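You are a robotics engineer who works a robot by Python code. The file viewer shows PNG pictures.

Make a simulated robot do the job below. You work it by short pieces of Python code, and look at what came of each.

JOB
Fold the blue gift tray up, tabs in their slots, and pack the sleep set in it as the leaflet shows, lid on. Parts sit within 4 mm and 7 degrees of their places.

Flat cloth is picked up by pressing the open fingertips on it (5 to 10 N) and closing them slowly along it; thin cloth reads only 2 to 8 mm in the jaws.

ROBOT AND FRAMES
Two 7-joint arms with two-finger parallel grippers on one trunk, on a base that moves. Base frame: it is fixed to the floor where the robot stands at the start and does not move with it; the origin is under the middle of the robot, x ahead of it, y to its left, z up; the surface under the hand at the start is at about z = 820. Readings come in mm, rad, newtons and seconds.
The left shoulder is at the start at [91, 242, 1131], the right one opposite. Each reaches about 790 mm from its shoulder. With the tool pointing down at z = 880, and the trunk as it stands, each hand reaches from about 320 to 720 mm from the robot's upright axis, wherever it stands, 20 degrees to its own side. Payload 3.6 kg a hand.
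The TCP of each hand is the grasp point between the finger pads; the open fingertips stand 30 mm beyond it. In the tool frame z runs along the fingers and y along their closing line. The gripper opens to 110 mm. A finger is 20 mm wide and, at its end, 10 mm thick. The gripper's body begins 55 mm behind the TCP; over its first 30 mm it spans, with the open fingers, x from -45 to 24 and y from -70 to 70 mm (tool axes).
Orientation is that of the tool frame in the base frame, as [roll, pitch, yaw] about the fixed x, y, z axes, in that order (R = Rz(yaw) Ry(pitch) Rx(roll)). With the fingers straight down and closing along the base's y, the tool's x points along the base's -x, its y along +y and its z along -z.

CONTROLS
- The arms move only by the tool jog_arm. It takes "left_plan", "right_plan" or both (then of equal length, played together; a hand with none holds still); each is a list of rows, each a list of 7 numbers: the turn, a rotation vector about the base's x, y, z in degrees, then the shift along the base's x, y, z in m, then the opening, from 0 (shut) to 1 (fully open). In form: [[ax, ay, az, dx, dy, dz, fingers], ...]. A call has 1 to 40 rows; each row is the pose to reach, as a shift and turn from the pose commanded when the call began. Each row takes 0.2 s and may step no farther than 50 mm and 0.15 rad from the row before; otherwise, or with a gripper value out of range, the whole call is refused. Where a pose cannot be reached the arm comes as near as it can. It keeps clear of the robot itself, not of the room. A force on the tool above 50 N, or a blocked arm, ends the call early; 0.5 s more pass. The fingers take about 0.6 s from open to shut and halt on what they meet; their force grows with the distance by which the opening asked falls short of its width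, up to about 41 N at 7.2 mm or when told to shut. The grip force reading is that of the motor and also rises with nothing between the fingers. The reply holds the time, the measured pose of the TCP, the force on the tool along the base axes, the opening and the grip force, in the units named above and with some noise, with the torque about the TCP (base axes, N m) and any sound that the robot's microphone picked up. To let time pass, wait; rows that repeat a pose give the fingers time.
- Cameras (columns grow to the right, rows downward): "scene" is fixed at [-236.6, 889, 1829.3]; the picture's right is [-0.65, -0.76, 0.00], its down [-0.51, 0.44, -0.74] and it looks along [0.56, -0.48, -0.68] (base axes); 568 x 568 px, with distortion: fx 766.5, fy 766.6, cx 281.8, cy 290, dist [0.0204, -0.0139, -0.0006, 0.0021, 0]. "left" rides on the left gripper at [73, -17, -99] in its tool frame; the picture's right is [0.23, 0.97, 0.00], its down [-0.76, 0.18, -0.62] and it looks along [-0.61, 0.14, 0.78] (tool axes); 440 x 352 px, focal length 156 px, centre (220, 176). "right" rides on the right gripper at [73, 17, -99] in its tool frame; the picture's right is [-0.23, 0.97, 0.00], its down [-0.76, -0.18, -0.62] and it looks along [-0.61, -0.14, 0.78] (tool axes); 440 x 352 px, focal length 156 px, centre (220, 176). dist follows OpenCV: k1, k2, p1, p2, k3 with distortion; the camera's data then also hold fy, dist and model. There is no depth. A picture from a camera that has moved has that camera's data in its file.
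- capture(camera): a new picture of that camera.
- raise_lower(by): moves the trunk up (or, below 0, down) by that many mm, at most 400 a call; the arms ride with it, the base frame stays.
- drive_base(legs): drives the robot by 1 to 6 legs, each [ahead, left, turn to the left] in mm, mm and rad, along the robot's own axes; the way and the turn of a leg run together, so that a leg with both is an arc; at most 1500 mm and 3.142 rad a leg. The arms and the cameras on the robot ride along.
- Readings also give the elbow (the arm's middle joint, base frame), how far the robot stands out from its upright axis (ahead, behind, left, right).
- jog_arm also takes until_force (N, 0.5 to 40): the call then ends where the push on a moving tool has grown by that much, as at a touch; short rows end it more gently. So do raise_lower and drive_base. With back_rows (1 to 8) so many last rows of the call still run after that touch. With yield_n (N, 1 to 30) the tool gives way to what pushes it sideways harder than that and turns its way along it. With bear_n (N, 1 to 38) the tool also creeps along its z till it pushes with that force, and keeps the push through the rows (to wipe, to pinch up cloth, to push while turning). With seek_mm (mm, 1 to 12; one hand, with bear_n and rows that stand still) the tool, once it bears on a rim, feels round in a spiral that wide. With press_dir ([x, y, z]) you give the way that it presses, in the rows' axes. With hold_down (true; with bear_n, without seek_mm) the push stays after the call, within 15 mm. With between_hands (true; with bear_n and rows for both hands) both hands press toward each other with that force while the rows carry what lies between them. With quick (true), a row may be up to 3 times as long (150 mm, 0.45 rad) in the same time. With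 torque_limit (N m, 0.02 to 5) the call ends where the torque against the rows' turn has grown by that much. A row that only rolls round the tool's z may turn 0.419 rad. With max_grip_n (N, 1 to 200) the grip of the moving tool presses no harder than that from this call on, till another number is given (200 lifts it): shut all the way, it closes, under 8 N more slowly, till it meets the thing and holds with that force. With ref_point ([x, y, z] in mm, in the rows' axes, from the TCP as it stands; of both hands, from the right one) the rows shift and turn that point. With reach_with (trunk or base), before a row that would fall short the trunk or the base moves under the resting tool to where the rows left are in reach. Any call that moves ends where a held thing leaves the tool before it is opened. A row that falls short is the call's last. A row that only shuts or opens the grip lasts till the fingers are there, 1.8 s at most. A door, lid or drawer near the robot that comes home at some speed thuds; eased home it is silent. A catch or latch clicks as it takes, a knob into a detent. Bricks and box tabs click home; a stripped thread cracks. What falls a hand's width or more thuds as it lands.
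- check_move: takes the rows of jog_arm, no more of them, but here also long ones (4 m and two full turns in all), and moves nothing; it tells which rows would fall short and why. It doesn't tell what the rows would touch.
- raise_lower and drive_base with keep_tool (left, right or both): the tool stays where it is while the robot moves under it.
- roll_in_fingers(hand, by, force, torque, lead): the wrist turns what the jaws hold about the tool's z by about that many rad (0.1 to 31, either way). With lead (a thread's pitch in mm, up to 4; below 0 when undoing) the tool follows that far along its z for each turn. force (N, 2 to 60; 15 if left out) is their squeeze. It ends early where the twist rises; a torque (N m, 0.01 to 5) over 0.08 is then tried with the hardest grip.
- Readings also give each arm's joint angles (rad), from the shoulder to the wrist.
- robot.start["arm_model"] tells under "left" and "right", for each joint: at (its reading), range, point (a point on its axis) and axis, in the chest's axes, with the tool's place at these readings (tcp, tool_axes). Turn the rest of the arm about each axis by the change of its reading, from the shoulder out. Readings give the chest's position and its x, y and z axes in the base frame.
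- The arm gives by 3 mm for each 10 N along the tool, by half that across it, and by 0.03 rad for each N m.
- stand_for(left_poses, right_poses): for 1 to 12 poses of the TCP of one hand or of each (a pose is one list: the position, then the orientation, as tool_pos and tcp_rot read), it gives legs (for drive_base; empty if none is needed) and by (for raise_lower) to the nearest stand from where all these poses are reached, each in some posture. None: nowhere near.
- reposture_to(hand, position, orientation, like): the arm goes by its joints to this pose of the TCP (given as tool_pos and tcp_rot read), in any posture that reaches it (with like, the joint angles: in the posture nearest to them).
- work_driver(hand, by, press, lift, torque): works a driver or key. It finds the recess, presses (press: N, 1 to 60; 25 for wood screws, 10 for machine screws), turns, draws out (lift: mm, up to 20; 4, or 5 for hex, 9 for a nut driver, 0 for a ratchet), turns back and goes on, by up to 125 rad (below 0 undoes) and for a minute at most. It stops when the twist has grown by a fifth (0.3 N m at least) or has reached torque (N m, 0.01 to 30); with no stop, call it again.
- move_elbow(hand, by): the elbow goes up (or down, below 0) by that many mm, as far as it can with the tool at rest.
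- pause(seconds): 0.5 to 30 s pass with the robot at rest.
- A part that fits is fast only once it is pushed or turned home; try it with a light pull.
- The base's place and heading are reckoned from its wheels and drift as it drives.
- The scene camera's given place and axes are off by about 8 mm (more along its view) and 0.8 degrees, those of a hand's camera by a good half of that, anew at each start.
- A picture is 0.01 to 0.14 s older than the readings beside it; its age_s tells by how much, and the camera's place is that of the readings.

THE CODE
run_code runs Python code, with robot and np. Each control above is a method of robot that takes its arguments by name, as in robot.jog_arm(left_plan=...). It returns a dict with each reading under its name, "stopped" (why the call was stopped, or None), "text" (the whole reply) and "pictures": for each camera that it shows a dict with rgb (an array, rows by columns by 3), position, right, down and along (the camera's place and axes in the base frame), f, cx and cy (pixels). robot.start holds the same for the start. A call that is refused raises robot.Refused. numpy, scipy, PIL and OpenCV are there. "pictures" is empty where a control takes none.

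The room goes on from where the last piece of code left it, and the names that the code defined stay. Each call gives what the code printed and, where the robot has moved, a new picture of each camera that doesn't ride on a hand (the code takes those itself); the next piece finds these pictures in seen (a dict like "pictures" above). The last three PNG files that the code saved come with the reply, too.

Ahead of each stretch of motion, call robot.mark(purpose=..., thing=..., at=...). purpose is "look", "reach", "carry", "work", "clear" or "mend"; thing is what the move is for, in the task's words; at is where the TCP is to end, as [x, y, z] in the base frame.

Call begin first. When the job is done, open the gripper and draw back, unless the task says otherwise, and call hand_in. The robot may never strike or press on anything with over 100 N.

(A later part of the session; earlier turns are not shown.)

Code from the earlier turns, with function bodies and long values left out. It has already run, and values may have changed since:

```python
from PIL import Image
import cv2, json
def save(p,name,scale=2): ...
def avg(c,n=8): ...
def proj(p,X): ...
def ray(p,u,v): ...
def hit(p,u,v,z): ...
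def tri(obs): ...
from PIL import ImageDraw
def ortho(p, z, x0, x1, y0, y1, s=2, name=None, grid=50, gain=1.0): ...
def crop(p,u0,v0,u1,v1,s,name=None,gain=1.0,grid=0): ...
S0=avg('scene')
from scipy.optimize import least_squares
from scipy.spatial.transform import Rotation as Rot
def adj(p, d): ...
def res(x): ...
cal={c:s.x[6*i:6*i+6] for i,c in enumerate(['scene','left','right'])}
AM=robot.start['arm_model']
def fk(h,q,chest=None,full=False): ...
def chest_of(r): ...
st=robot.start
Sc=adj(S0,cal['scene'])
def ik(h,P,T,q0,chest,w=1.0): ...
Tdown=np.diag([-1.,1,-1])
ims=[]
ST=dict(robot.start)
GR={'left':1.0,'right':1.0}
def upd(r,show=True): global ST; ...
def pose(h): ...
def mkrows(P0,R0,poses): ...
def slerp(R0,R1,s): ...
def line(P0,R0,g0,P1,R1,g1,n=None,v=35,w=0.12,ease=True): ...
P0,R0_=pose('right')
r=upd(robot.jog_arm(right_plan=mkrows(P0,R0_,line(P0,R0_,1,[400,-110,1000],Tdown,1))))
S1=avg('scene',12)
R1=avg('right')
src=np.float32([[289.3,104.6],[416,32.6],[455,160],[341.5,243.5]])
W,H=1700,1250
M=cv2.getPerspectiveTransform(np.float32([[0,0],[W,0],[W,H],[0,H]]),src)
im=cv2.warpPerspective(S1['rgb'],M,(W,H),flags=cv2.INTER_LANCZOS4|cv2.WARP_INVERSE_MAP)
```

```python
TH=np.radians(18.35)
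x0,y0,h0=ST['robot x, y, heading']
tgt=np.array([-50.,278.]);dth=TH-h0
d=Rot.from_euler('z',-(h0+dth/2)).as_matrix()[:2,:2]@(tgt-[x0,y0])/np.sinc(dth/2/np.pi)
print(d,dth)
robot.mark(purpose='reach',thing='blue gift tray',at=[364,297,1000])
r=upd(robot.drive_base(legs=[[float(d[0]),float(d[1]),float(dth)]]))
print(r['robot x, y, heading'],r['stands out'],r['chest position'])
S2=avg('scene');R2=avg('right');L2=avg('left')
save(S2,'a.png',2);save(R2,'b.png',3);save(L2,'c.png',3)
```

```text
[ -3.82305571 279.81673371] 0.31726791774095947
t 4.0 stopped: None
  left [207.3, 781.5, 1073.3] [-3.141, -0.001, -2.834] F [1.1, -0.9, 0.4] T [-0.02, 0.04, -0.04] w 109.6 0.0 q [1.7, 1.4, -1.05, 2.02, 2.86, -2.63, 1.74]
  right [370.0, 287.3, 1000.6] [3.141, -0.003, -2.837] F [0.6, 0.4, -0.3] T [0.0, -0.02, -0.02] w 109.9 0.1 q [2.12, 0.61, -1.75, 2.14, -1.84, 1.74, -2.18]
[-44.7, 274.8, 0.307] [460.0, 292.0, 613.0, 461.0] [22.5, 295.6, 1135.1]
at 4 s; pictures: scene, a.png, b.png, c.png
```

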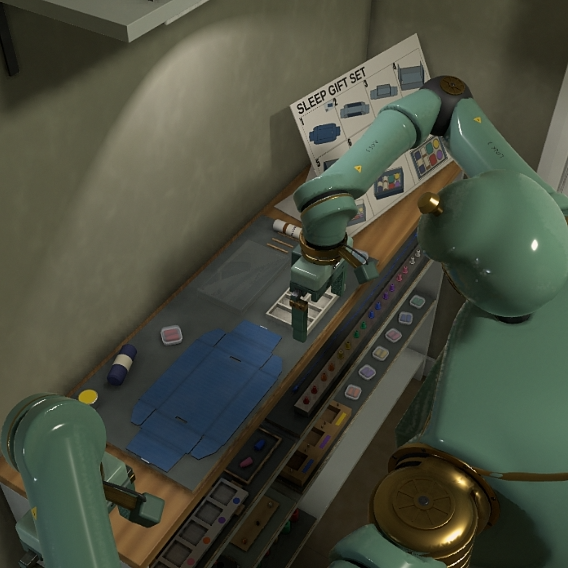

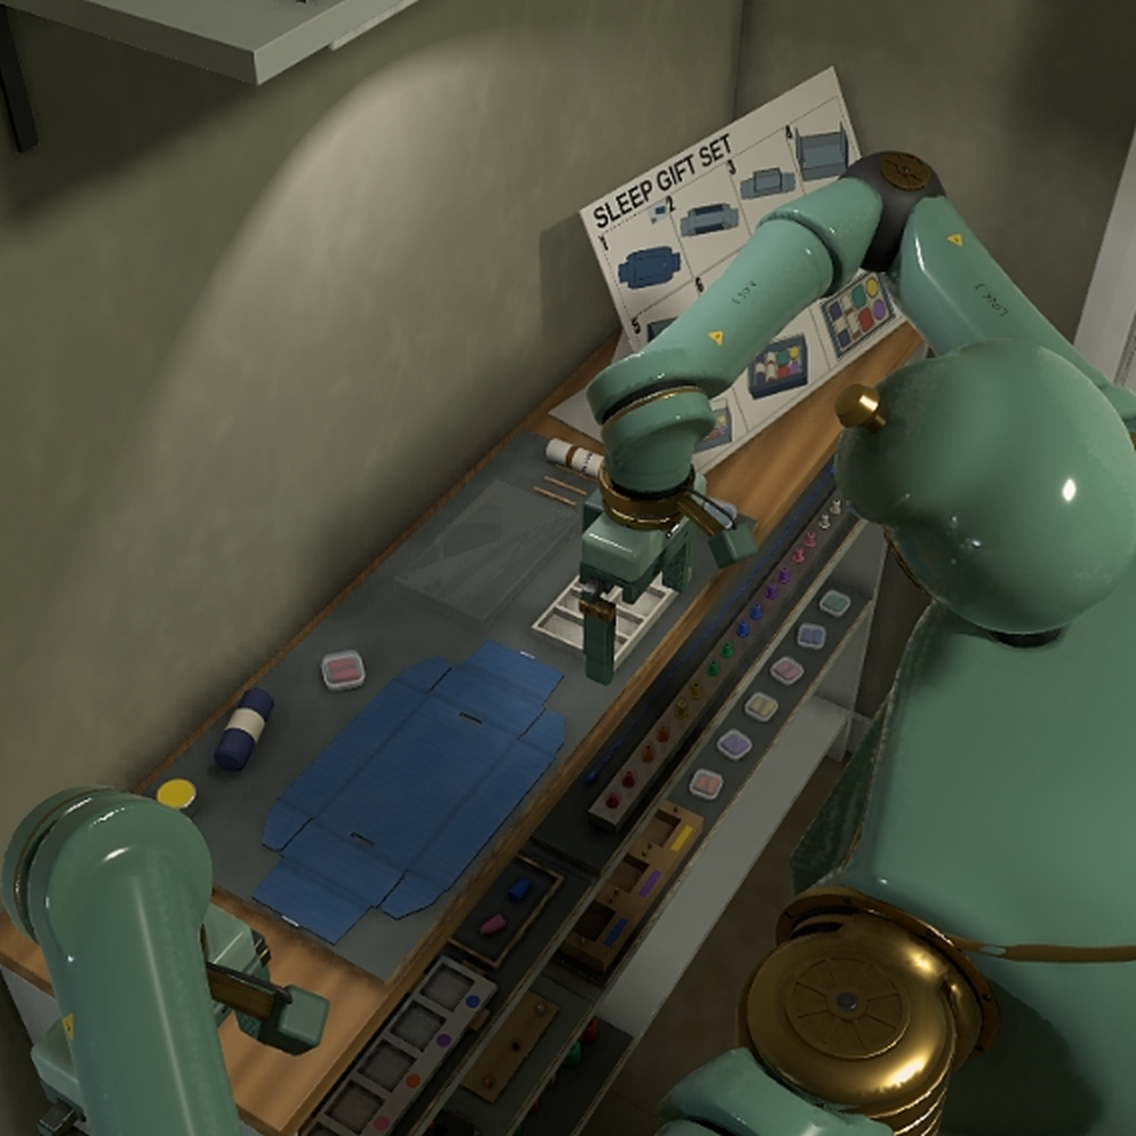

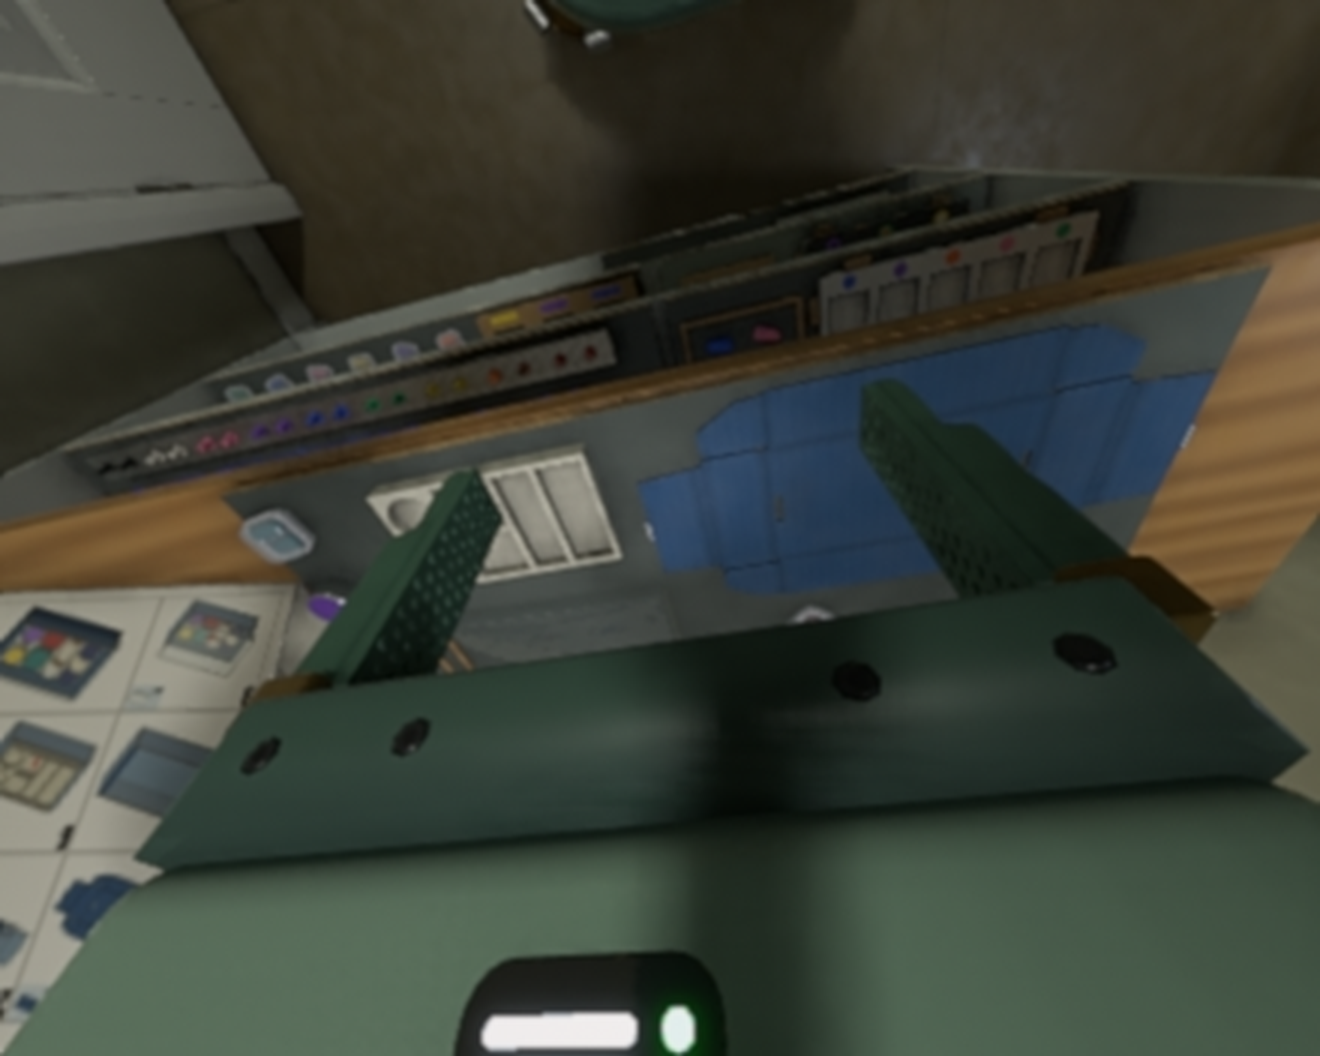

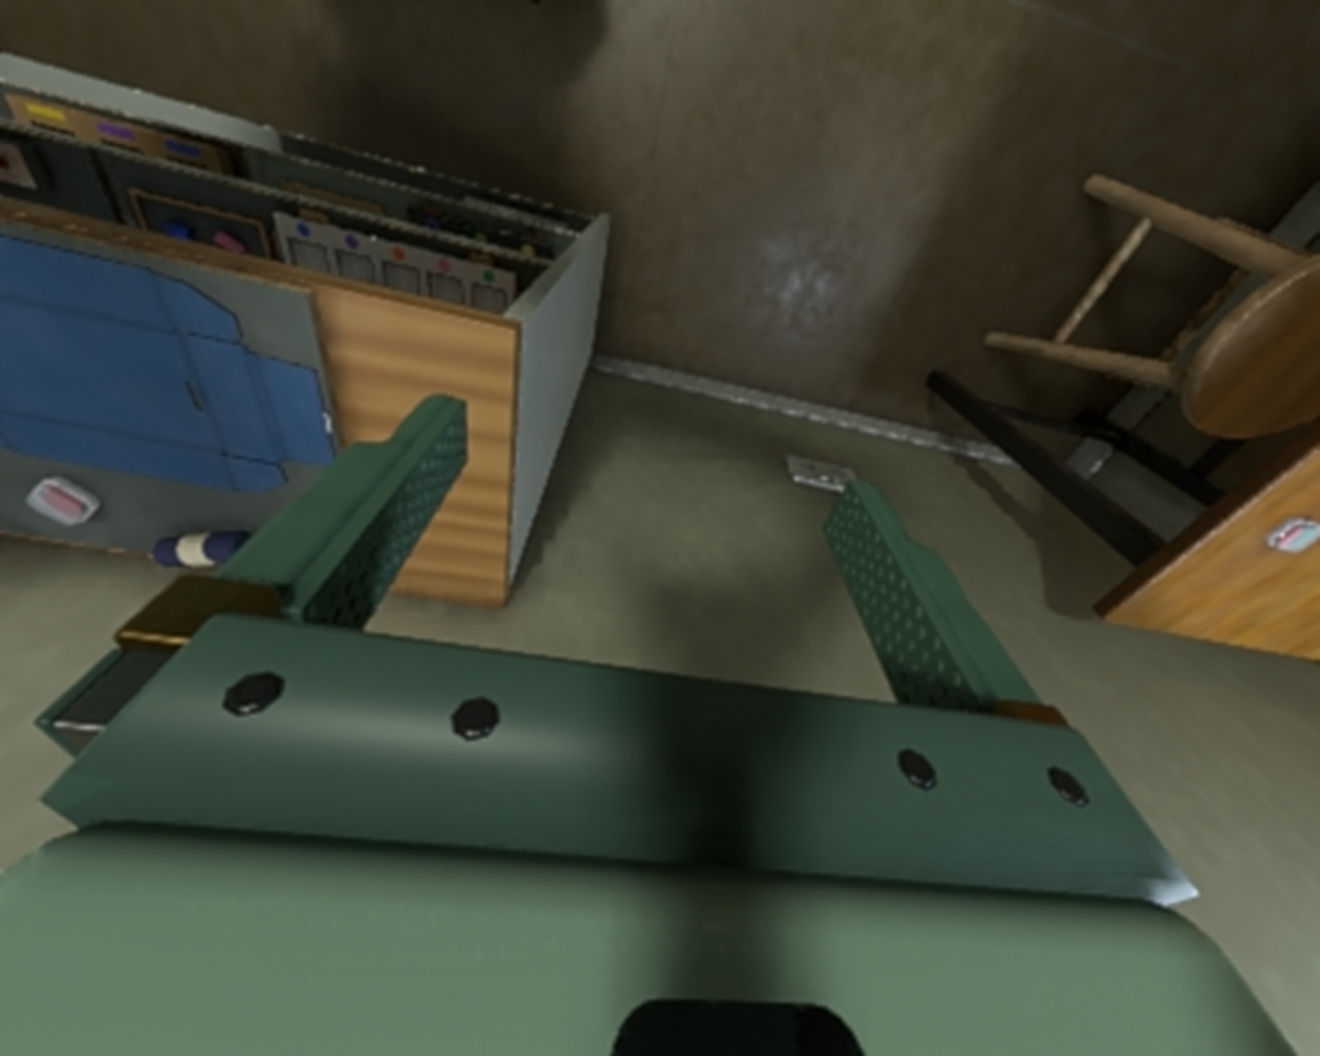

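```python
def Rz(a): return Rot.from_euler('z',a,degrees=True).as_matrix()
def Rx(a): return Rot.from_euler('x',a,degrees=True).as_matrix()
def Ry(a): return Rot.from_euler('y',a,degrees=True).as_matrix()
WO=np.array([451.5,449.5,843.5]);WA=18.35
def W2B(p): return np.asarray(p,float)@Rz(WA).T+WO
def B2W(p): return (np.asarray(p,float)-WO)@Rz(WA)
def orthoW(p,z,x0,x1,y0,y1,s=4,name=None,grid=10,gain=1.0,lines=None):
    W=int((y1-y0)*s);H=int((x1-x0)*s)
    jj,ii=np.meshgrid(np.arange(W),np.arange(H))
    X=W2B(np.stack([x1-ii/s,y1-jj/s,np.full(ii.shape,z)],-1).reshape(-1,3))
    uv=proj(p,X).reshape(H,W,2).astype(np.float32)
    im=cv2.remap(p['rgb'],uv[...,0],uv[...,1],cv2.INTER_CUBIC)
    im=np.clip(im*float(gain),0,255).astype(np.uint8)
    I=Image.fromarray(im); D=ImageDraw.Draw(I,'RGBA')
    if grid:
        for x in np.arange(np.ceil(x0/grid)*grid,x1,grid):
            D.line([(0,(x1-x)*s),(W,(x1-x)*s)],fill=(255,255,0,35)); D.text((2,(x1-x)*s),str(int(x)),fill=(255,255,0,255))
        for y in np.arange(np.ceil(y0/grid)*grid,y1,grid):
            D.line([((y1-y)*s,0),((y1-y)*s,H)],fill=(255,255,0,35)); D.text(((y1-y)*s+2,2),str(int(y)),fill=(255,255,0,255))
    if lines:
        for l in lines: D.line([((y1-q[1])*s,(x1-q[0])*s) for q in l],fill=(255,0,0,200))
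    if name: I.save(name)
    return I
orthoW(adj(S2,cal['scene']),0,-110,110,-185,185,4.5,'a.png',gain=1.7)
orthoW(adj(R2,cal['right']),0,-110,110,-185,185,4.5,'b.png',gain=1.7)
orthoW(adj(L2,cal['left']),0,-110,110,-185,185,4.5,'c.png',gain=1.7)
```

```text
at 4 s; pictures: a.png, b.png, c.png
```

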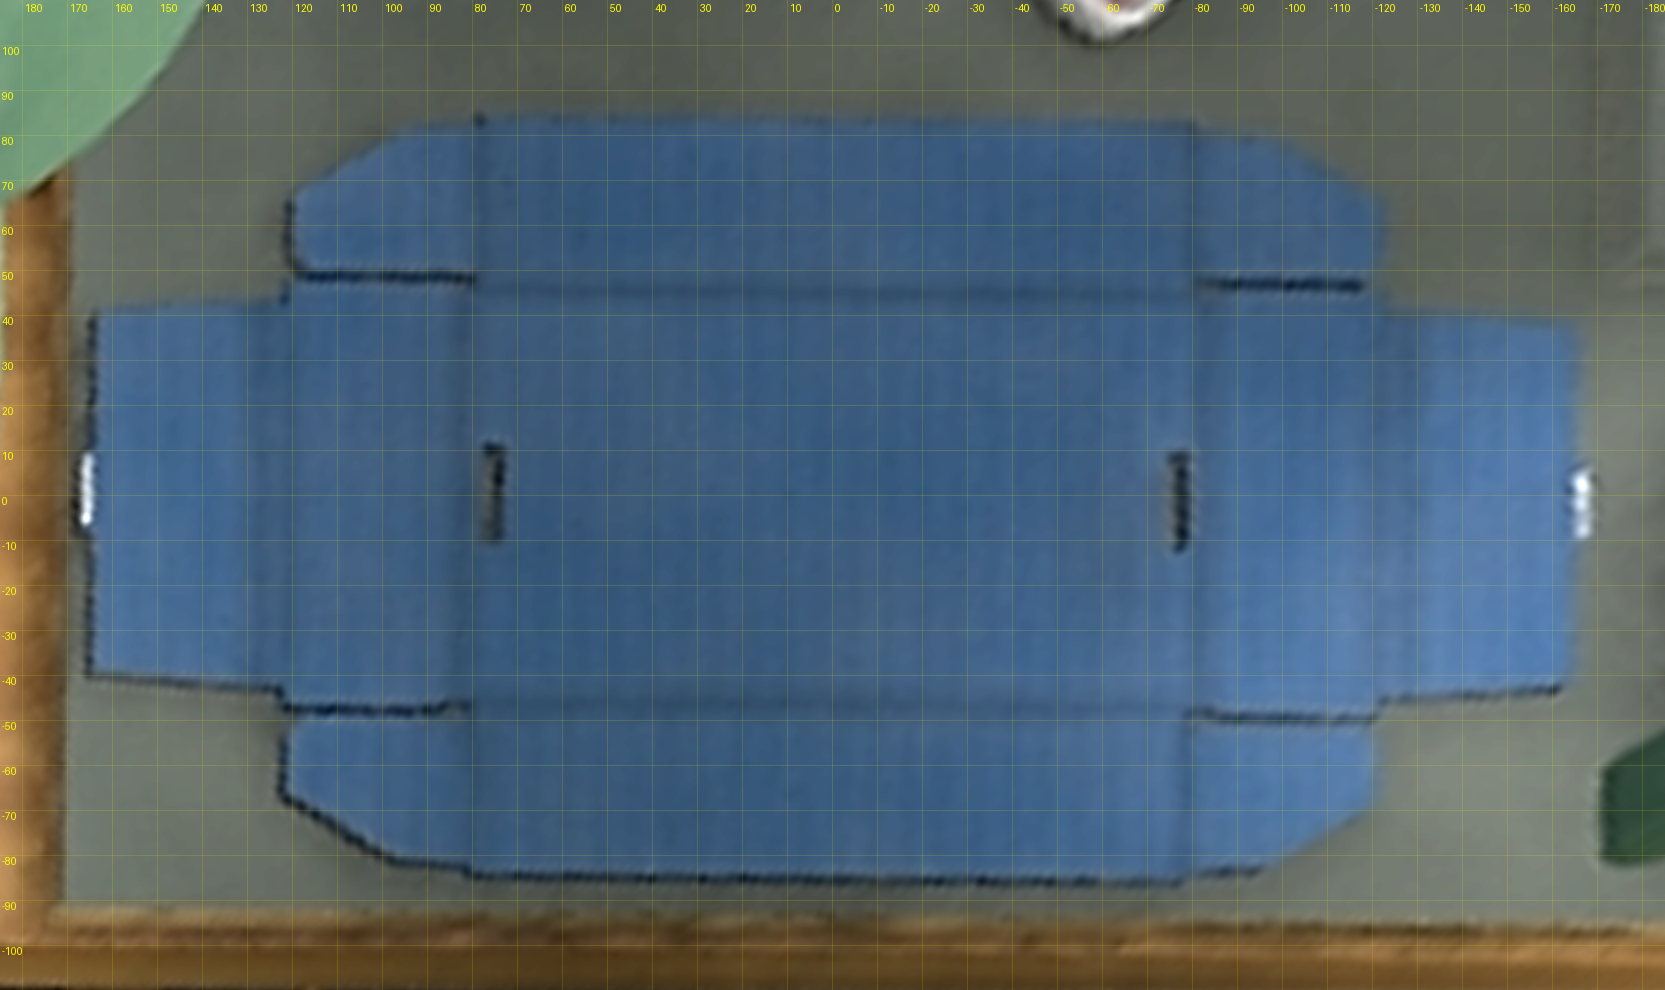

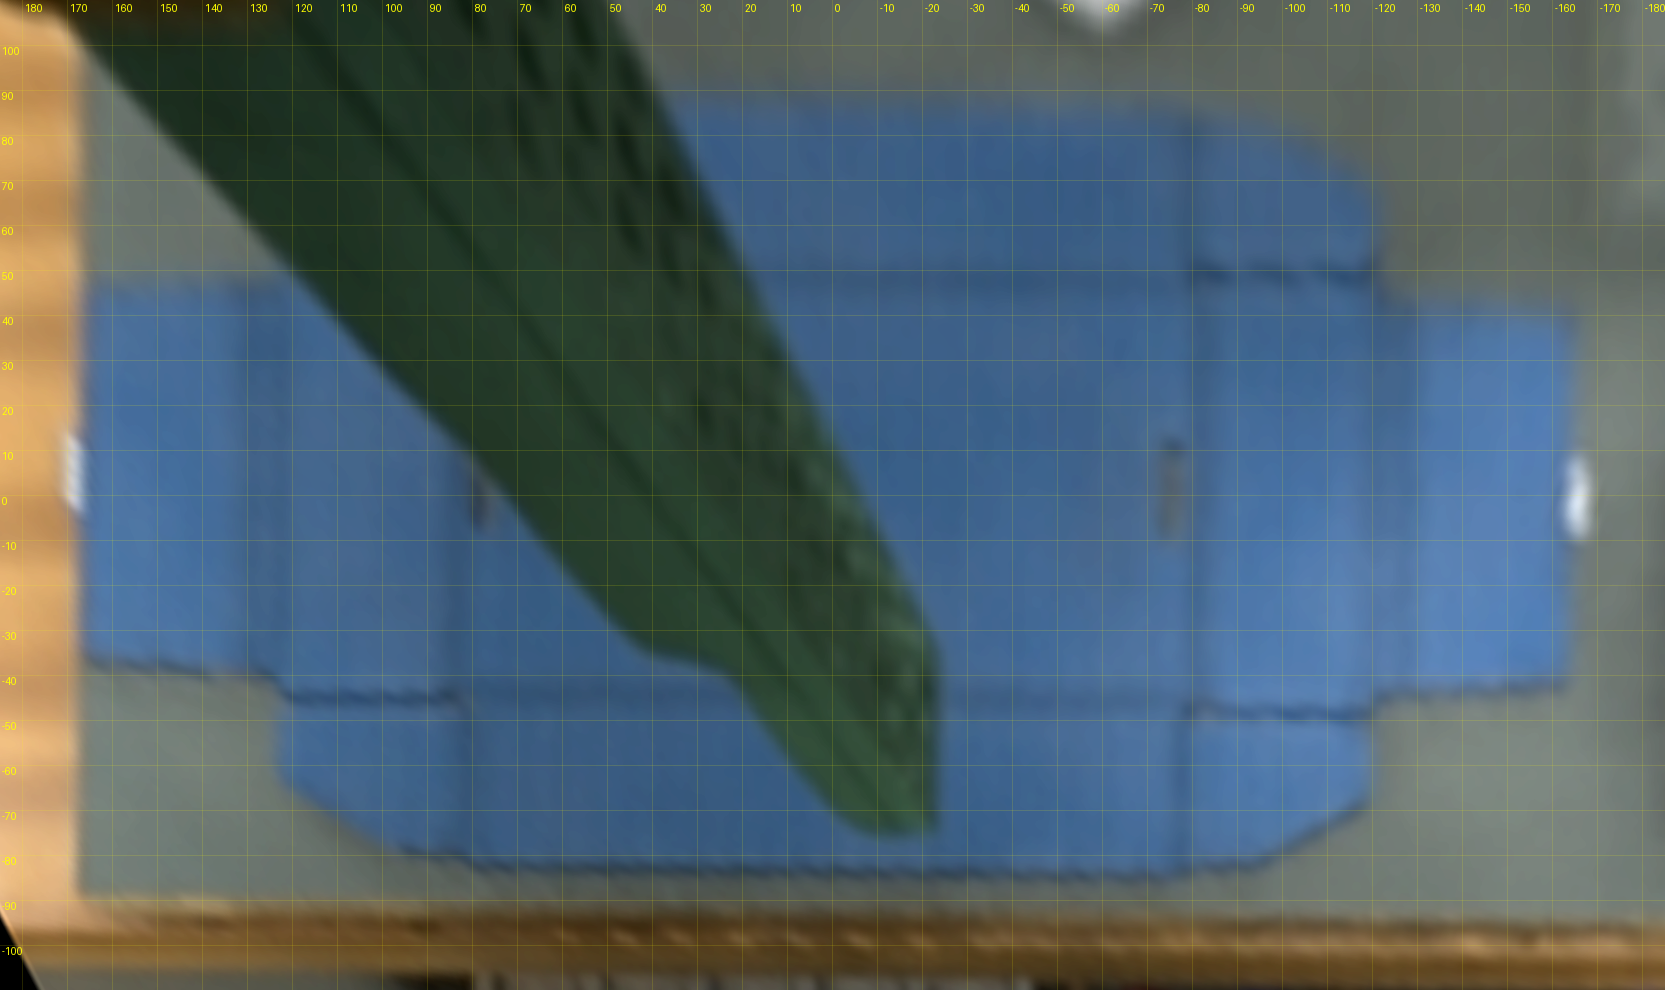

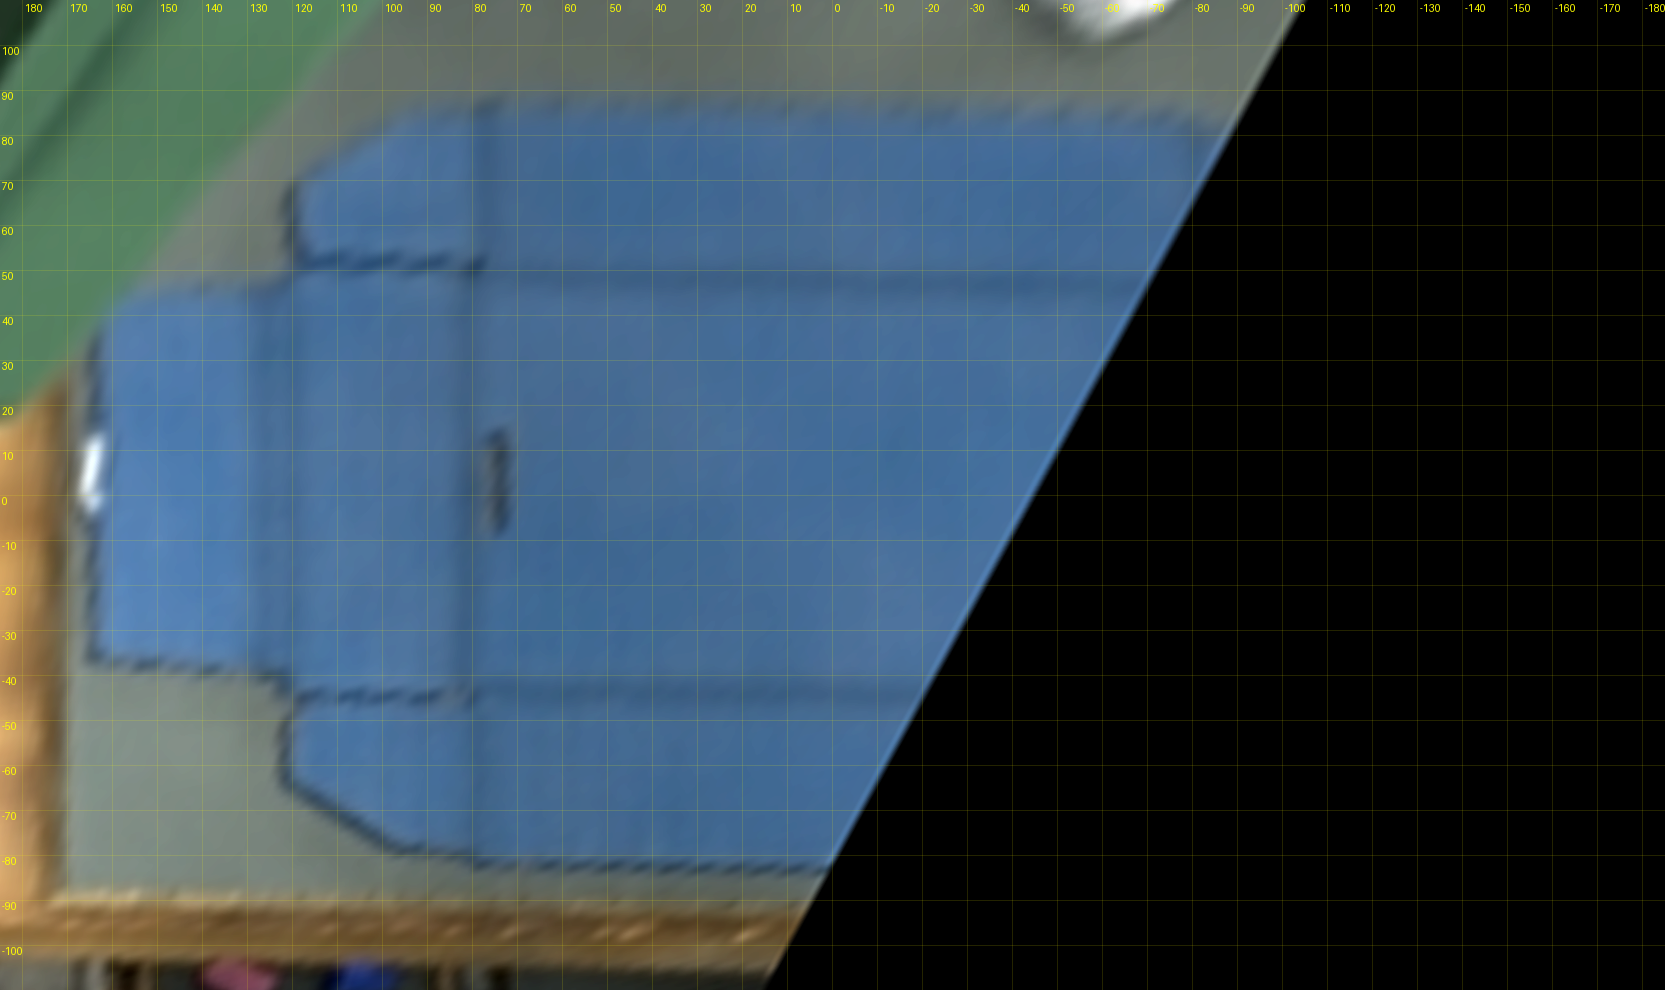

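```python
def RT(yaw=0,lx=0,ly=0): return Rz(WA)@Ry(ly)@Rx(lx)@Rz(yaw)@Tdown
def tcp_for(ptW,R,off):
    # TCP so that tool-frame point off lies at ptW (W frame)
    return W2B(ptW)-R@np.asarray(off,float)
rng=np.random.default_rng(0)
def sols(h,P,R,n=40):
    lo,hi=np.array(AM[h]['range']).T;out=[];ch=chest_of(ST)
    for i in range(n):
        q0=rng.uniform(lo,hi);q0[:4]=np.array(ST[h+'_joint angles'])[:4]
        q,e=ik(h,P,R,q0,ch,w=0.3)
        if e<0.5:
            m=np.min(np.minimum(q-lo,hi-q))
            if not any(np.abs(q-o[1]).max()<0.6 for o in out): out.append((m,q,fk(h,q,ch,True)[2][3]))
    for m,q,el in sorted(out,key=lambda o:-o[0])[:6]: print('   ',round(m,2),q.round(2),'elbowW',B2W(el).round(0))
for h,pt,a in[('right',(-52,-45,0),(90,0,-3)),('right',(-52,-45,0),(-90,0,-3)),('right',(0,-130,0),(0,0,0)),('left',(0,16,5),(-90,-30,0)),('left',(0,130,5),(0,0,0))]:
    R=RT(*a);P=tcp_for(pt,R,(0,0,30));print(h,pt,a,P.round(0));sols(h,P,R)
crop(L2,110,120,170,180,14,'a.png',2.0,grid=10)
crop(R2,270,115,340,185,12,'b.png',2.2,grid=10)
crop(S2,280,270,355,350,12,'c.png',2.0,grid=10)
```

```text
right (-52, -45, 0) (90, 0, -3) [415. 390. 873.]
    0.7 [ 1.49  0.3  -1.45  1.72  1.92 -2.01  0.47] elbowW [-146. -322.  205.]
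    0.58 [ 1.93  0.24 -1.99  1.72  2.02 -1.39  0.26] elbowW [-133. -305.  327.]
    0.41 [ 1.88  0.26 -1.92  1.72 -1.99  1.47  2.59] elbowW [-133. -311.  311.]
    0.0 [ 2.37 -0.14 -2.57  1.72  2.52 -0.7  -0.27] elbowW [-172. -198.  441.]
    0.0 [ 1.31  0.26 -1.24  1.72 -2.86  2.27  2.05] elbowW [-160. -312.  160.]
    0.0 [ 2.37 -0.14 -2.57  1.72 -0.98  0.7   2.51] elbowW [-172. -198.  440.]
right (-52, -45, 0) (-90, 0, -3) [415. 390. 873.]
    0.41 [ 2.07  0.16 -2.16  1.72 -1.69  1.18 -0.48] elbowW [-138. -284.  366.]
    0.37 [ 1.41  0.29 -1.35  1.72  1.92 -2.12 -2.63] elbowW [-151. -318.  184.]
    0.12 [ 1.94  0.23 -1.99  1.72  2.02 -1.37 -2.89] elbowW [-133. -304.  329.]
    0.05 [ 2.34 -0.09 -2.52  1.72  2.43 -0.75  2.96] elbowW [-166. -211.  434.]
    0.0 [ 1.05  0.12 -0.91  1.72  2.08 -2.86 -2.31] elbowW [-193. -272.   96.]
    0.0 [ 2.37 -0.14 -2.57  1.72 -0.98  0.7  -0.63] elbowW [-172. -197.  440.]
right (0, -130, 0) (0, 0, 0) [492. 326. 874.]
    0.86 [ 1.61  0.48 -1.56  1.59  2.   -1.83  1.68] elbowW [-155. -374.  241.]
    0.54 [ 1.87  0.43 -1.93  1.59 -1.92  1.49 -2.46] elbowW [-147. -364.  307.]
    0.38 [ 2.04  0.35 -2.19  1.59  2.2  -1.25  1.42] elbowW [-146. -341.  353.]
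    0.0 [ 2.26  0.13 -2.57  1.59 -1.1   0.9  -2.5 ] elbowW [-154. -281.  413.]
left (0, 16, 5) (-90, -30, 0) [442. 479. 874.]
    0.89 [ 1.42  0.55 -1.38  1.63  1.93 -1.35 -0.19] elbowW [-165.  364.  197.]
    0.72 [ 1.76  0.53 -1.85  1.63 -1.55  0.97  2.27] elbowW [-149.  361.  277.]
    0.68 [ 1.26  0.5  -1.15  1.63 -2.18  1.54  2.11] elbowW [-176.  353.  159.]
    0.56 [ 1.87  0.5  -2.01  1.63  2.2  -0.85 -0.44] elbowW [-145.  352.  304.]
    0.0 [ 0.81 -0.01 -0.3   1.63  2.86  2.52  1.22] elbowW [-232.  215.   48.]
    0.0 [ 2.2   0.22 -2.57  1.62 -0.33  0.5   1.7 ] elbowW [-143.  279.  396.]
left (0, 130, 5) (0, 0, 0) [411. 573. 878.]
    0.86 [ 1.58  0.58 -1.5   1.66  2.01 -1.88  1.69] elbowW [-159.  372.  237.]
    0.4 [ 1.65  0.58 -1.6   1.66 -2.24  1.79 -2.6 ] elbowW [-156.  372.  254.]
    0.31 [ 2.1   0.43 -2.26  1.66  2.2  -1.21  1.38] elbowW [-148.  334.  367.]
    0.0 [ 2.28  0.24 -2.57  1.66 -1.18  0.91 -2.48] elbowW [-153.  284.  417.]
    0.0 [ 1.05  0.34 -0.72  1.66  2.69  2.86  2.69] elbowW [-191.  312.  107.]
at 4 s; pictures: a.png, b.png, c.png
```

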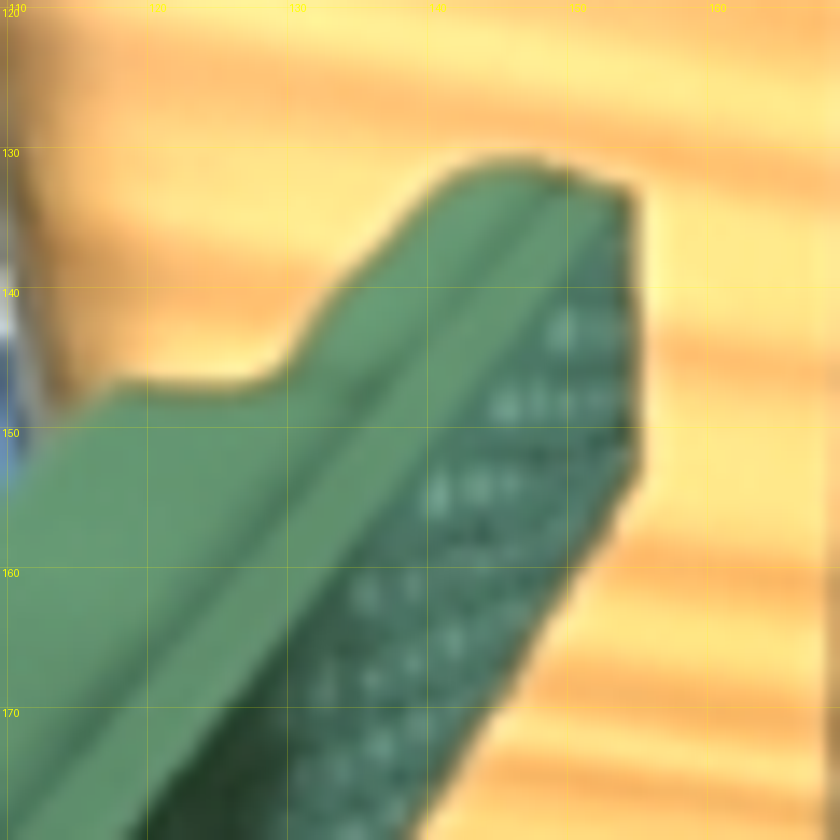

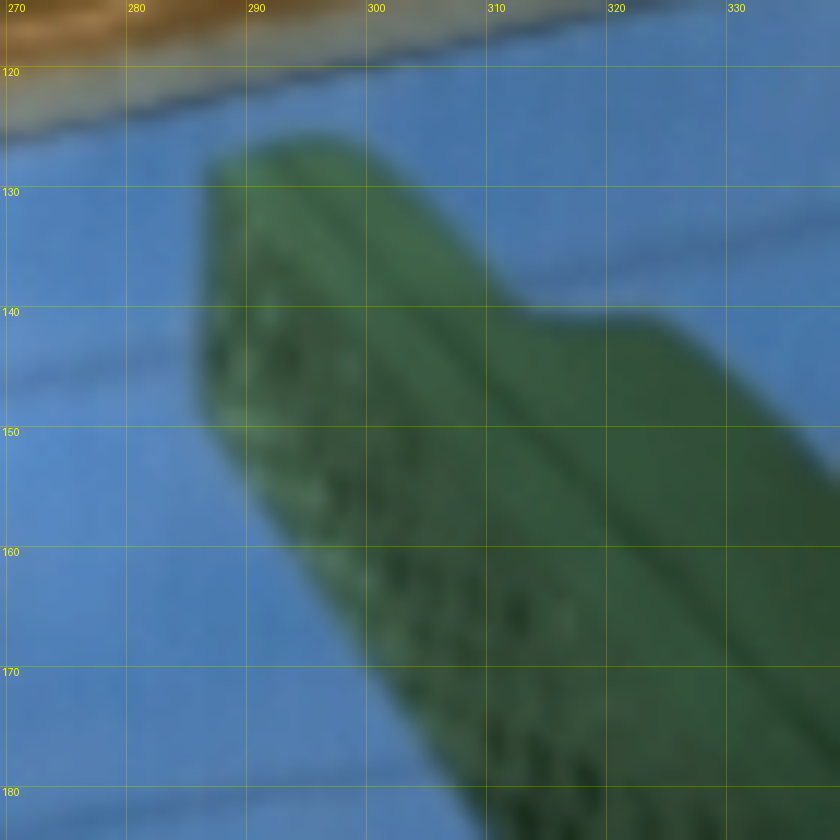

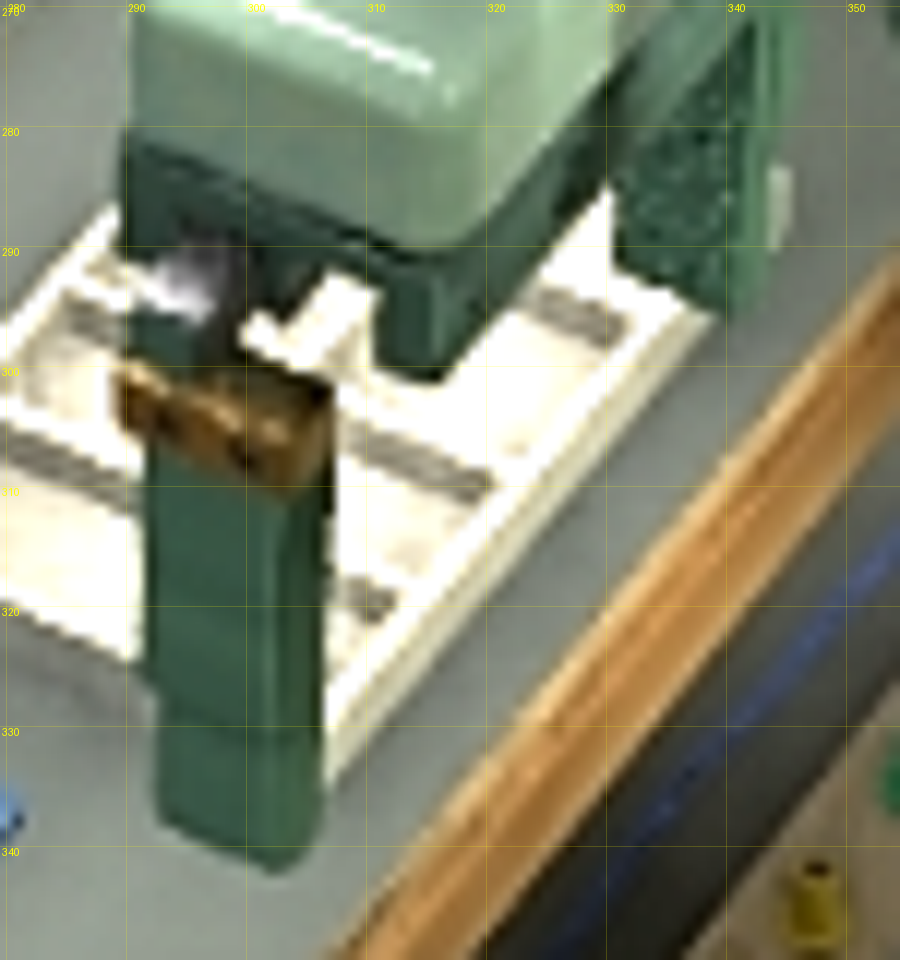

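```python
def toolcam(h):
    s=1 if h=='left' else -1
    p=dict(L2 if h=='left' else R2);P,R=pose(h)
    for k in['right','down','along']:p[k]=R.T@p[k]
    p['position']=R.T@(p['position']-P);return p
TC={h:toolcam(h) for h in['left','right']}
for h in TC:
    print(h,{k:np.round(TC[h][k],3) for k in['position','right','down','along']})
    w=ST[h+'_width']/2
    pts=np.array([[10,-w,30],[-10,-w,30],[10,w,30],[-10,w,30]],float)
    print(proj(adj(TC[h],cal[h]),pts).round(1).tolist())
crop(L2,260,150,320,200,14,'a.png',2.0,grid=10)
crop(R2,125,145,185,195,14,'b.png',2.2,grid=10)
c=adj(TC['left'],cal['left'])
for uv in[(155,133),(149.5,131.7),(146,130.6),(141.5,132),(130,145.5),(127,147),(118,146.7)]:
    d=ray(c,*uv);print(uv,(c['position']+d*(10-c['position'][0])/d[0]).round(1))
def chk(**kw):
    plans={}
    for h,ps in kw.items():
        P0,R0_=pose(h);plans[h+'_plan']=mkrows(P0,R0_,ps)
    r=robot.check_move(**plans);print(r['text'])
for uw,uh in[(50,25),(45,15),(40,5)]:
    Rh=RT(-90,35,0);Ph=tcp_for((0,-uh,0),Rh,(-10,0,30))
    Rw=RT(-90,0,-3);Pw=tcp_for((-86,uw,-1.5),Rw,(0,-32,30));Pw2=tcp_for((-40,uw,20),Rw,(0,-32,30));Pw3=tcp_for((40,uw,30),Rw,(0,32,30))
    chk(right=[(Ph+[0,0,30],Rh,.33),(Ph,Rh,.33),(Ph,Rh,.33),(Ph,Rh,.33)],left=[(Pw+[0,0,30],Rw,.58),(Pw,Rw,.58),(Pw2,Rw,.58),(Pw3,Rw,.58)])
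```

```text
left {'position': array([ 74.565, -16.482, -96.816]), 'right': array([ 0.227,  0.974, -0.   ]), 'down': array([-0.761,  0.177, -0.624]), 'along': array([-0.608,  0.142,  0.781])}
[[160.3, 133.6], [160.3, 153.3], [277.7, 158.0], [269.0, 174.0]]
right {'position': array([ 74.137,  17.926, -98.867]), 'right': array([-0.225,  0.974,  0.001]), 'down': array([-0.76 , -0.175, -0.626]), 'along': array([-0.61 , -0.142,  0.78 ])}
[[159.2, 155.0], [168.1, 171.2], [277.4, 130.2], [277.4, 150.2]]
(155, 133) [ 10.  -58.9  29. ]
(149.5, 131.7) [ 10.  -63.5  29.3]
(146, 130.6) [ 10.  -66.6  30. ]
(141.5, 132) [ 10.  -68.7  25.9]
(130, 145.5) [ 10.  -67.9   2.6]
(127, 147) [ 10.  -68.7  -0. ]
(118, 146.7) [ 10.  -73.8  -1.7]
every row is in reach
every row is in reach
every row is in reach
at 4 s; pictures: scene, a.png, b.png
```

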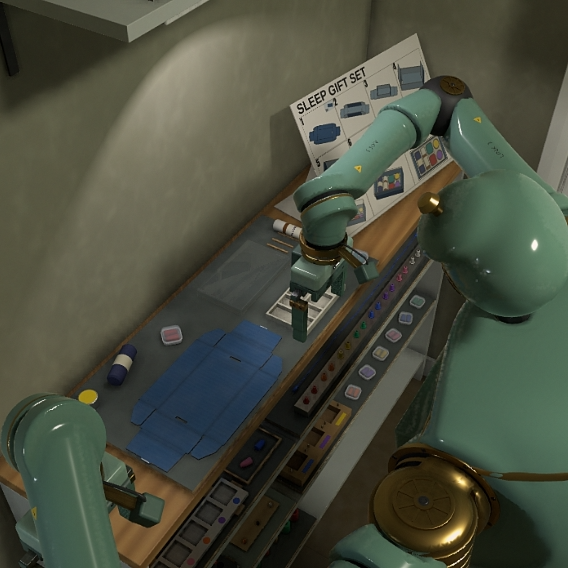

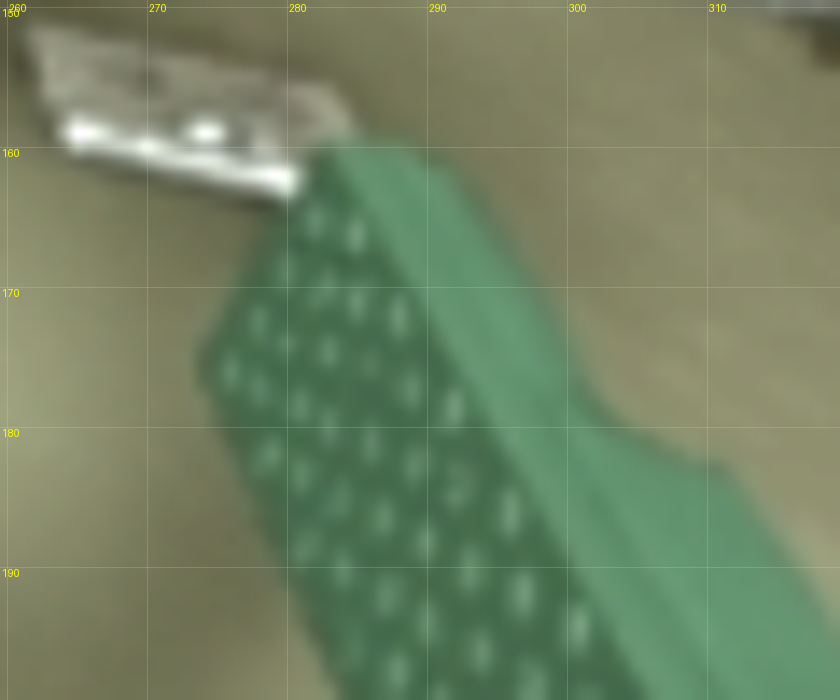

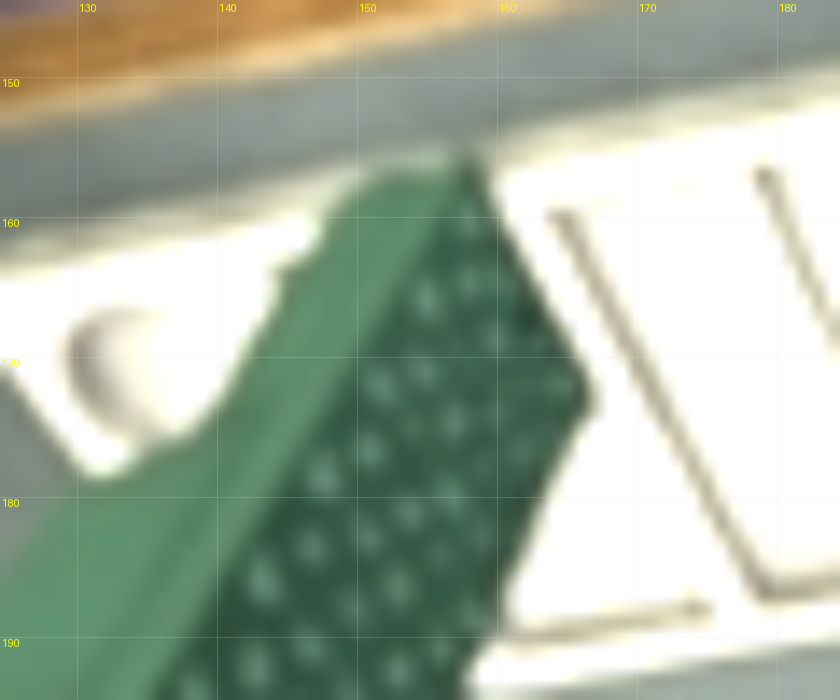

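```python
P,R=pose('right');Sc=adj(S2,cal['scene'])
for uv in[(292.7,338),(302.5,342),(305.7,339),(330.5,291),(338.5,295.7),(341,295.7)]:
    print(uv,(R.T@(hit(Sc,*uv,P[2]-30)-P)).round(1))
c=adj(TC['left'],cal['left'])
for uv in[(155,133),(140,150.5),(129.5,164),(282.7,159.7),(291,174),(305.5,199.5)]:
    d=ray(c,*uv);print(uv,(c['position']+d*(10-c['position'][0])/d[0]).round(1))
for uv in[(155.2,153.5),(138.5,179.5),(273.3,175.3),(283.3,199.5)]:
    d=ray(c,*uv);print(uv,(c['position']+d*(-10-c['position'][0])/d[0]).round(1))
c=adj(TC['right'],cal['right'])
for uv in[(286.5,128),(158,155.7),(135,194)]:
    d=ray(c,*uv);print(uv,(c['position']+d*(10-c['position'][0])/d[0]).round(1))
for uv in[(286,149),(309,184),(167.2,172.7),(157.5,194)]:
    d=ray(c,*uv);print(uv,(c['position']+d*(-10-c['position'][0])/d[0]).round(1))
```

```text
(292.7, 338) [-8.1 62.1 30. ]
(302.5, 342) [ 8.9 61.2 30.1]
(305.7, 339) [ 9.8 53.2 30.1]
(330.5, 291) [-11.  -61.3  29.9]
(338.5, 295.7) [  5.4 -58.6  30. ]
(341, 295.7) [  8.8 -60.8  30. ]
(155, 133) [ 10.  -58.9  29. ]
(140, 150.5) [ 10.  -59.6  -1.3]
(129.5, 164) [ 10.  -59.5 -17.9]
(282.7, 159.7) [10.  59.6 28.7]
(291, 174) [10.  59.4  6.3]
(305.5, 199.5) [ 10.   58.9 -22.8]
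(155.2, 153.5) [-10.  -58.9  28.1]
(138.5, 179.5) [-10.  -59.2  -9.4]
(273.3, 175.3) [-10.   59.4  29.2]
(283.3, 199.5) [-10.   58.7  -4.8]
(286.5, 128) [10.  62.6 30.5]
(158, 155.7) [ 10.  -55.8  29. ]
(135, 194) [ 10.  -56.5 -21.4]
(286, 149) [-10.   62.5  29.3]
(309, 184) [-10.   62.3 -18.8]
(167.2, 172.7) [-10.  -55.3  27.6]
(157.5, 194) [-10.  -55.9  -2.4]
at 4 s; pictures: none, as the robot has not moved
```

```python
def hand_boxes(h,w):
    s=-1 if h=='left' else 1
    B=[((-10,10),(w/2,w/2+10),(0,30)),((-10,10),(-w/2-10,-w/2),(0,30)),((-10,10),(w/2,w/2+15),(-55,0)),((-10,10),(-w/2-15,-w/2),(-55,0)),
       ((-45,24),(-70,70),(-85,-55)),((-45,30),(-55,55),(-115,-85)),((-45,45),(-45,45),(-230,-115)),((62,102),(s*17-20,s*17+20),(-130,-88))]
    return np.array(B,float)
def box_pts(B,step=8):
    out=[]
    for b in B:
        g=[np.linspace(lo,hi,int(np.ceil((hi-lo)/step))+1) for lo,hi in b]
        G=np.stack(np.meshgrid(*g,indexing='ij'),-1).reshape(-1,3)
        m=np.any((G==b[:,0])|(G==b[:,1]),1);out.append(G[m])
    return np.vstack(out)
def dist_to_hand(h,ps,X):
    P,R,g=ps;Y=(X-P)@R;B=hand_boxes(h,g*110)
    return min(np.linalg.norm(np.maximum(0,np.maximum(b[:,0]-Y,Y-b[:,1])),axis=1).min() for b in B)
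def hand_pts(h,ps): return box_pts(hand_boxes(h,ps[2]*110))@ps[1].T+ps[0]
def hh(pl,pr): return round(float(dist_to_hand('right',pr,hand_pts('left',pl))),1)
def cur(h): return (*pose(h),GR[h])
def run(left=None,right=None,show=True,**kw):
    plans={}
    for h,ps in(('left',left),('right',right)):
        if ps is not None:
            P0,R0_=pose(h);plans[h+'_plan']=mkrows(P0,R0_,ps)
    r=robot.jog_arm(**plans,**kw)
    for h,ps in(('left',left),('right',right)):
        if ps is not None: GR[h]=ps[-1][2]
    upd(r,False)
    if show: rep(r)
    return r
def angs(R):
    e=Rot.from_matrix(Rz(WA).T@R@Tdown.T).as_euler('zxy',degrees=True);return e.round(1).tolist()
def rep(r):
    print('t',r.get('time'),'stopped:',r.get('stopped'),{k:v for k,v in r.items() if k not in robot.start and k!='pictures' and 'allow a turn' not in k})
    for h in['left','right']:
        P,R=pose(h)
        print(' ',h,'tipW',B2W(P+R@[0,0,30]).round(1).tolist(),'ang',angs(R),'F_W',(np.array(ST[h+'_ft_force'])@Rz(WA)).round(1).tolist(),'w',ST[h+'_width'],ST[h+'_finger_force'],'q',np.round(ST[h+'_joint angles'],2).tolist())
uw,uh=50,25
Rh=RT(-90,35,0);Ph=tcp_for((0,-uh,0),Rh,(-10,0,30))
Rw=RT(-90,0,-3);Pw=tcp_for((-87,uw,-1.5),Rw,(0,-32,30))
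print('clear',hh((Pw,Rw,.58),(Ph,Rh,.33)),[hh((tcp_for((x,uw,z),Rw,(0,s*32,30)),Rw,.58),(Ph,Rh,.33)) for x,z,s in[(-40,20,-1),(-40,45,-1),(87,0,1),(40,45,1)]])
n=17
pl=line(*cur('left'),Pw+[0,0,25],Rw,.58,n=n);pr=line(*cur('right'),Ph+[0,0,25],Rh,.33,n=n)
print([hh(a,b) for a,b in zip(pl,pr)])
chk(left=pl,right=pr)
```

```text
clear 14.9 [5.9, 6.1, 6.6, 6.0]
[367.1, 348.1, 322.7, 295.8, 268.4, 241.1, 203.4, 169.5, 142.0, 124.3, 113.6, 98.8, 80.1, 59.5, 38.9, 21.7, 14.9]
every row is in reach
at 4 s; pictures: scene
```

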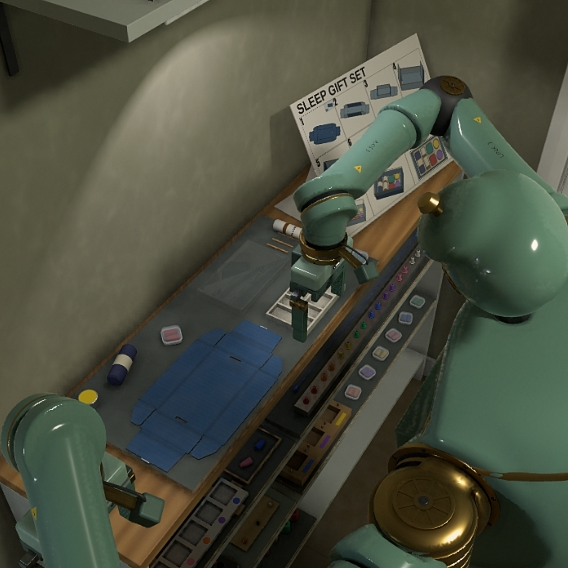

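```python
uw,uh=55,26
Rh=RT(-90,40,0);Ph=tcp_for((0,-uh,0),Rh,(-10,0,30))
Rw=RT(-90,0,-3);Pw=tcp_for((-87,uw,-1.5),Rw,(0,-32,30))
print('clear',hh((Pw,Rw,.58),(Ph,Rh,.33)),[hh((tcp_for((x,uw,z),Rw,(0,s*32,30)),Rw,.58),(Ph,Rh,.33)) for x,z,s in[(-40,20,-1),(-40,45,-1),(87,0,1),(40,45,1)]])
n=18
pl=line(*cur('left'),Pw+[0,0,22],Rw,.58,n=n);pr=line(*cur('right'),Ph+[0,0,22],Rh,.33,n=n)
robot.mark(purpose='reach',thing='blue gift tray',at=[float(v) for v in Pw+[0,0,22]])
r=run(left=pl,right=pr)
S3=avg('scene');R3=avg('right');L3=avg('left')
save(R3,'b.png',3);save(L3,'c.png',3);crop(S3,60,200,360,500,4,'a.png',1.5)
```

```text
clear 30.2 [26.1, 26.1, 26.1, 26.2]
t 8.9 stopped: None {}
  left tipW [-56.4, 54.5, 23.1] ang [-90.0, -0.0, -3.0] F_W [-0.9, -0.0, 0.0] w 64.6 0.1 q [1.26, 0.37, -1.11, 1.86, 2.08, -2.48, 0.69]
  right tipW [-0.7, -18.5, 29.5] ang [-89.8, 39.9, 0.5] F_W [0.4, -0.4, -0.3] w 36.9 0.1 q [1.48, 0.54, -1.44, 1.61, -1.72, 1.14, -0.97]
at 9 s; pictures: scene, b.png, c.png, a.png
```

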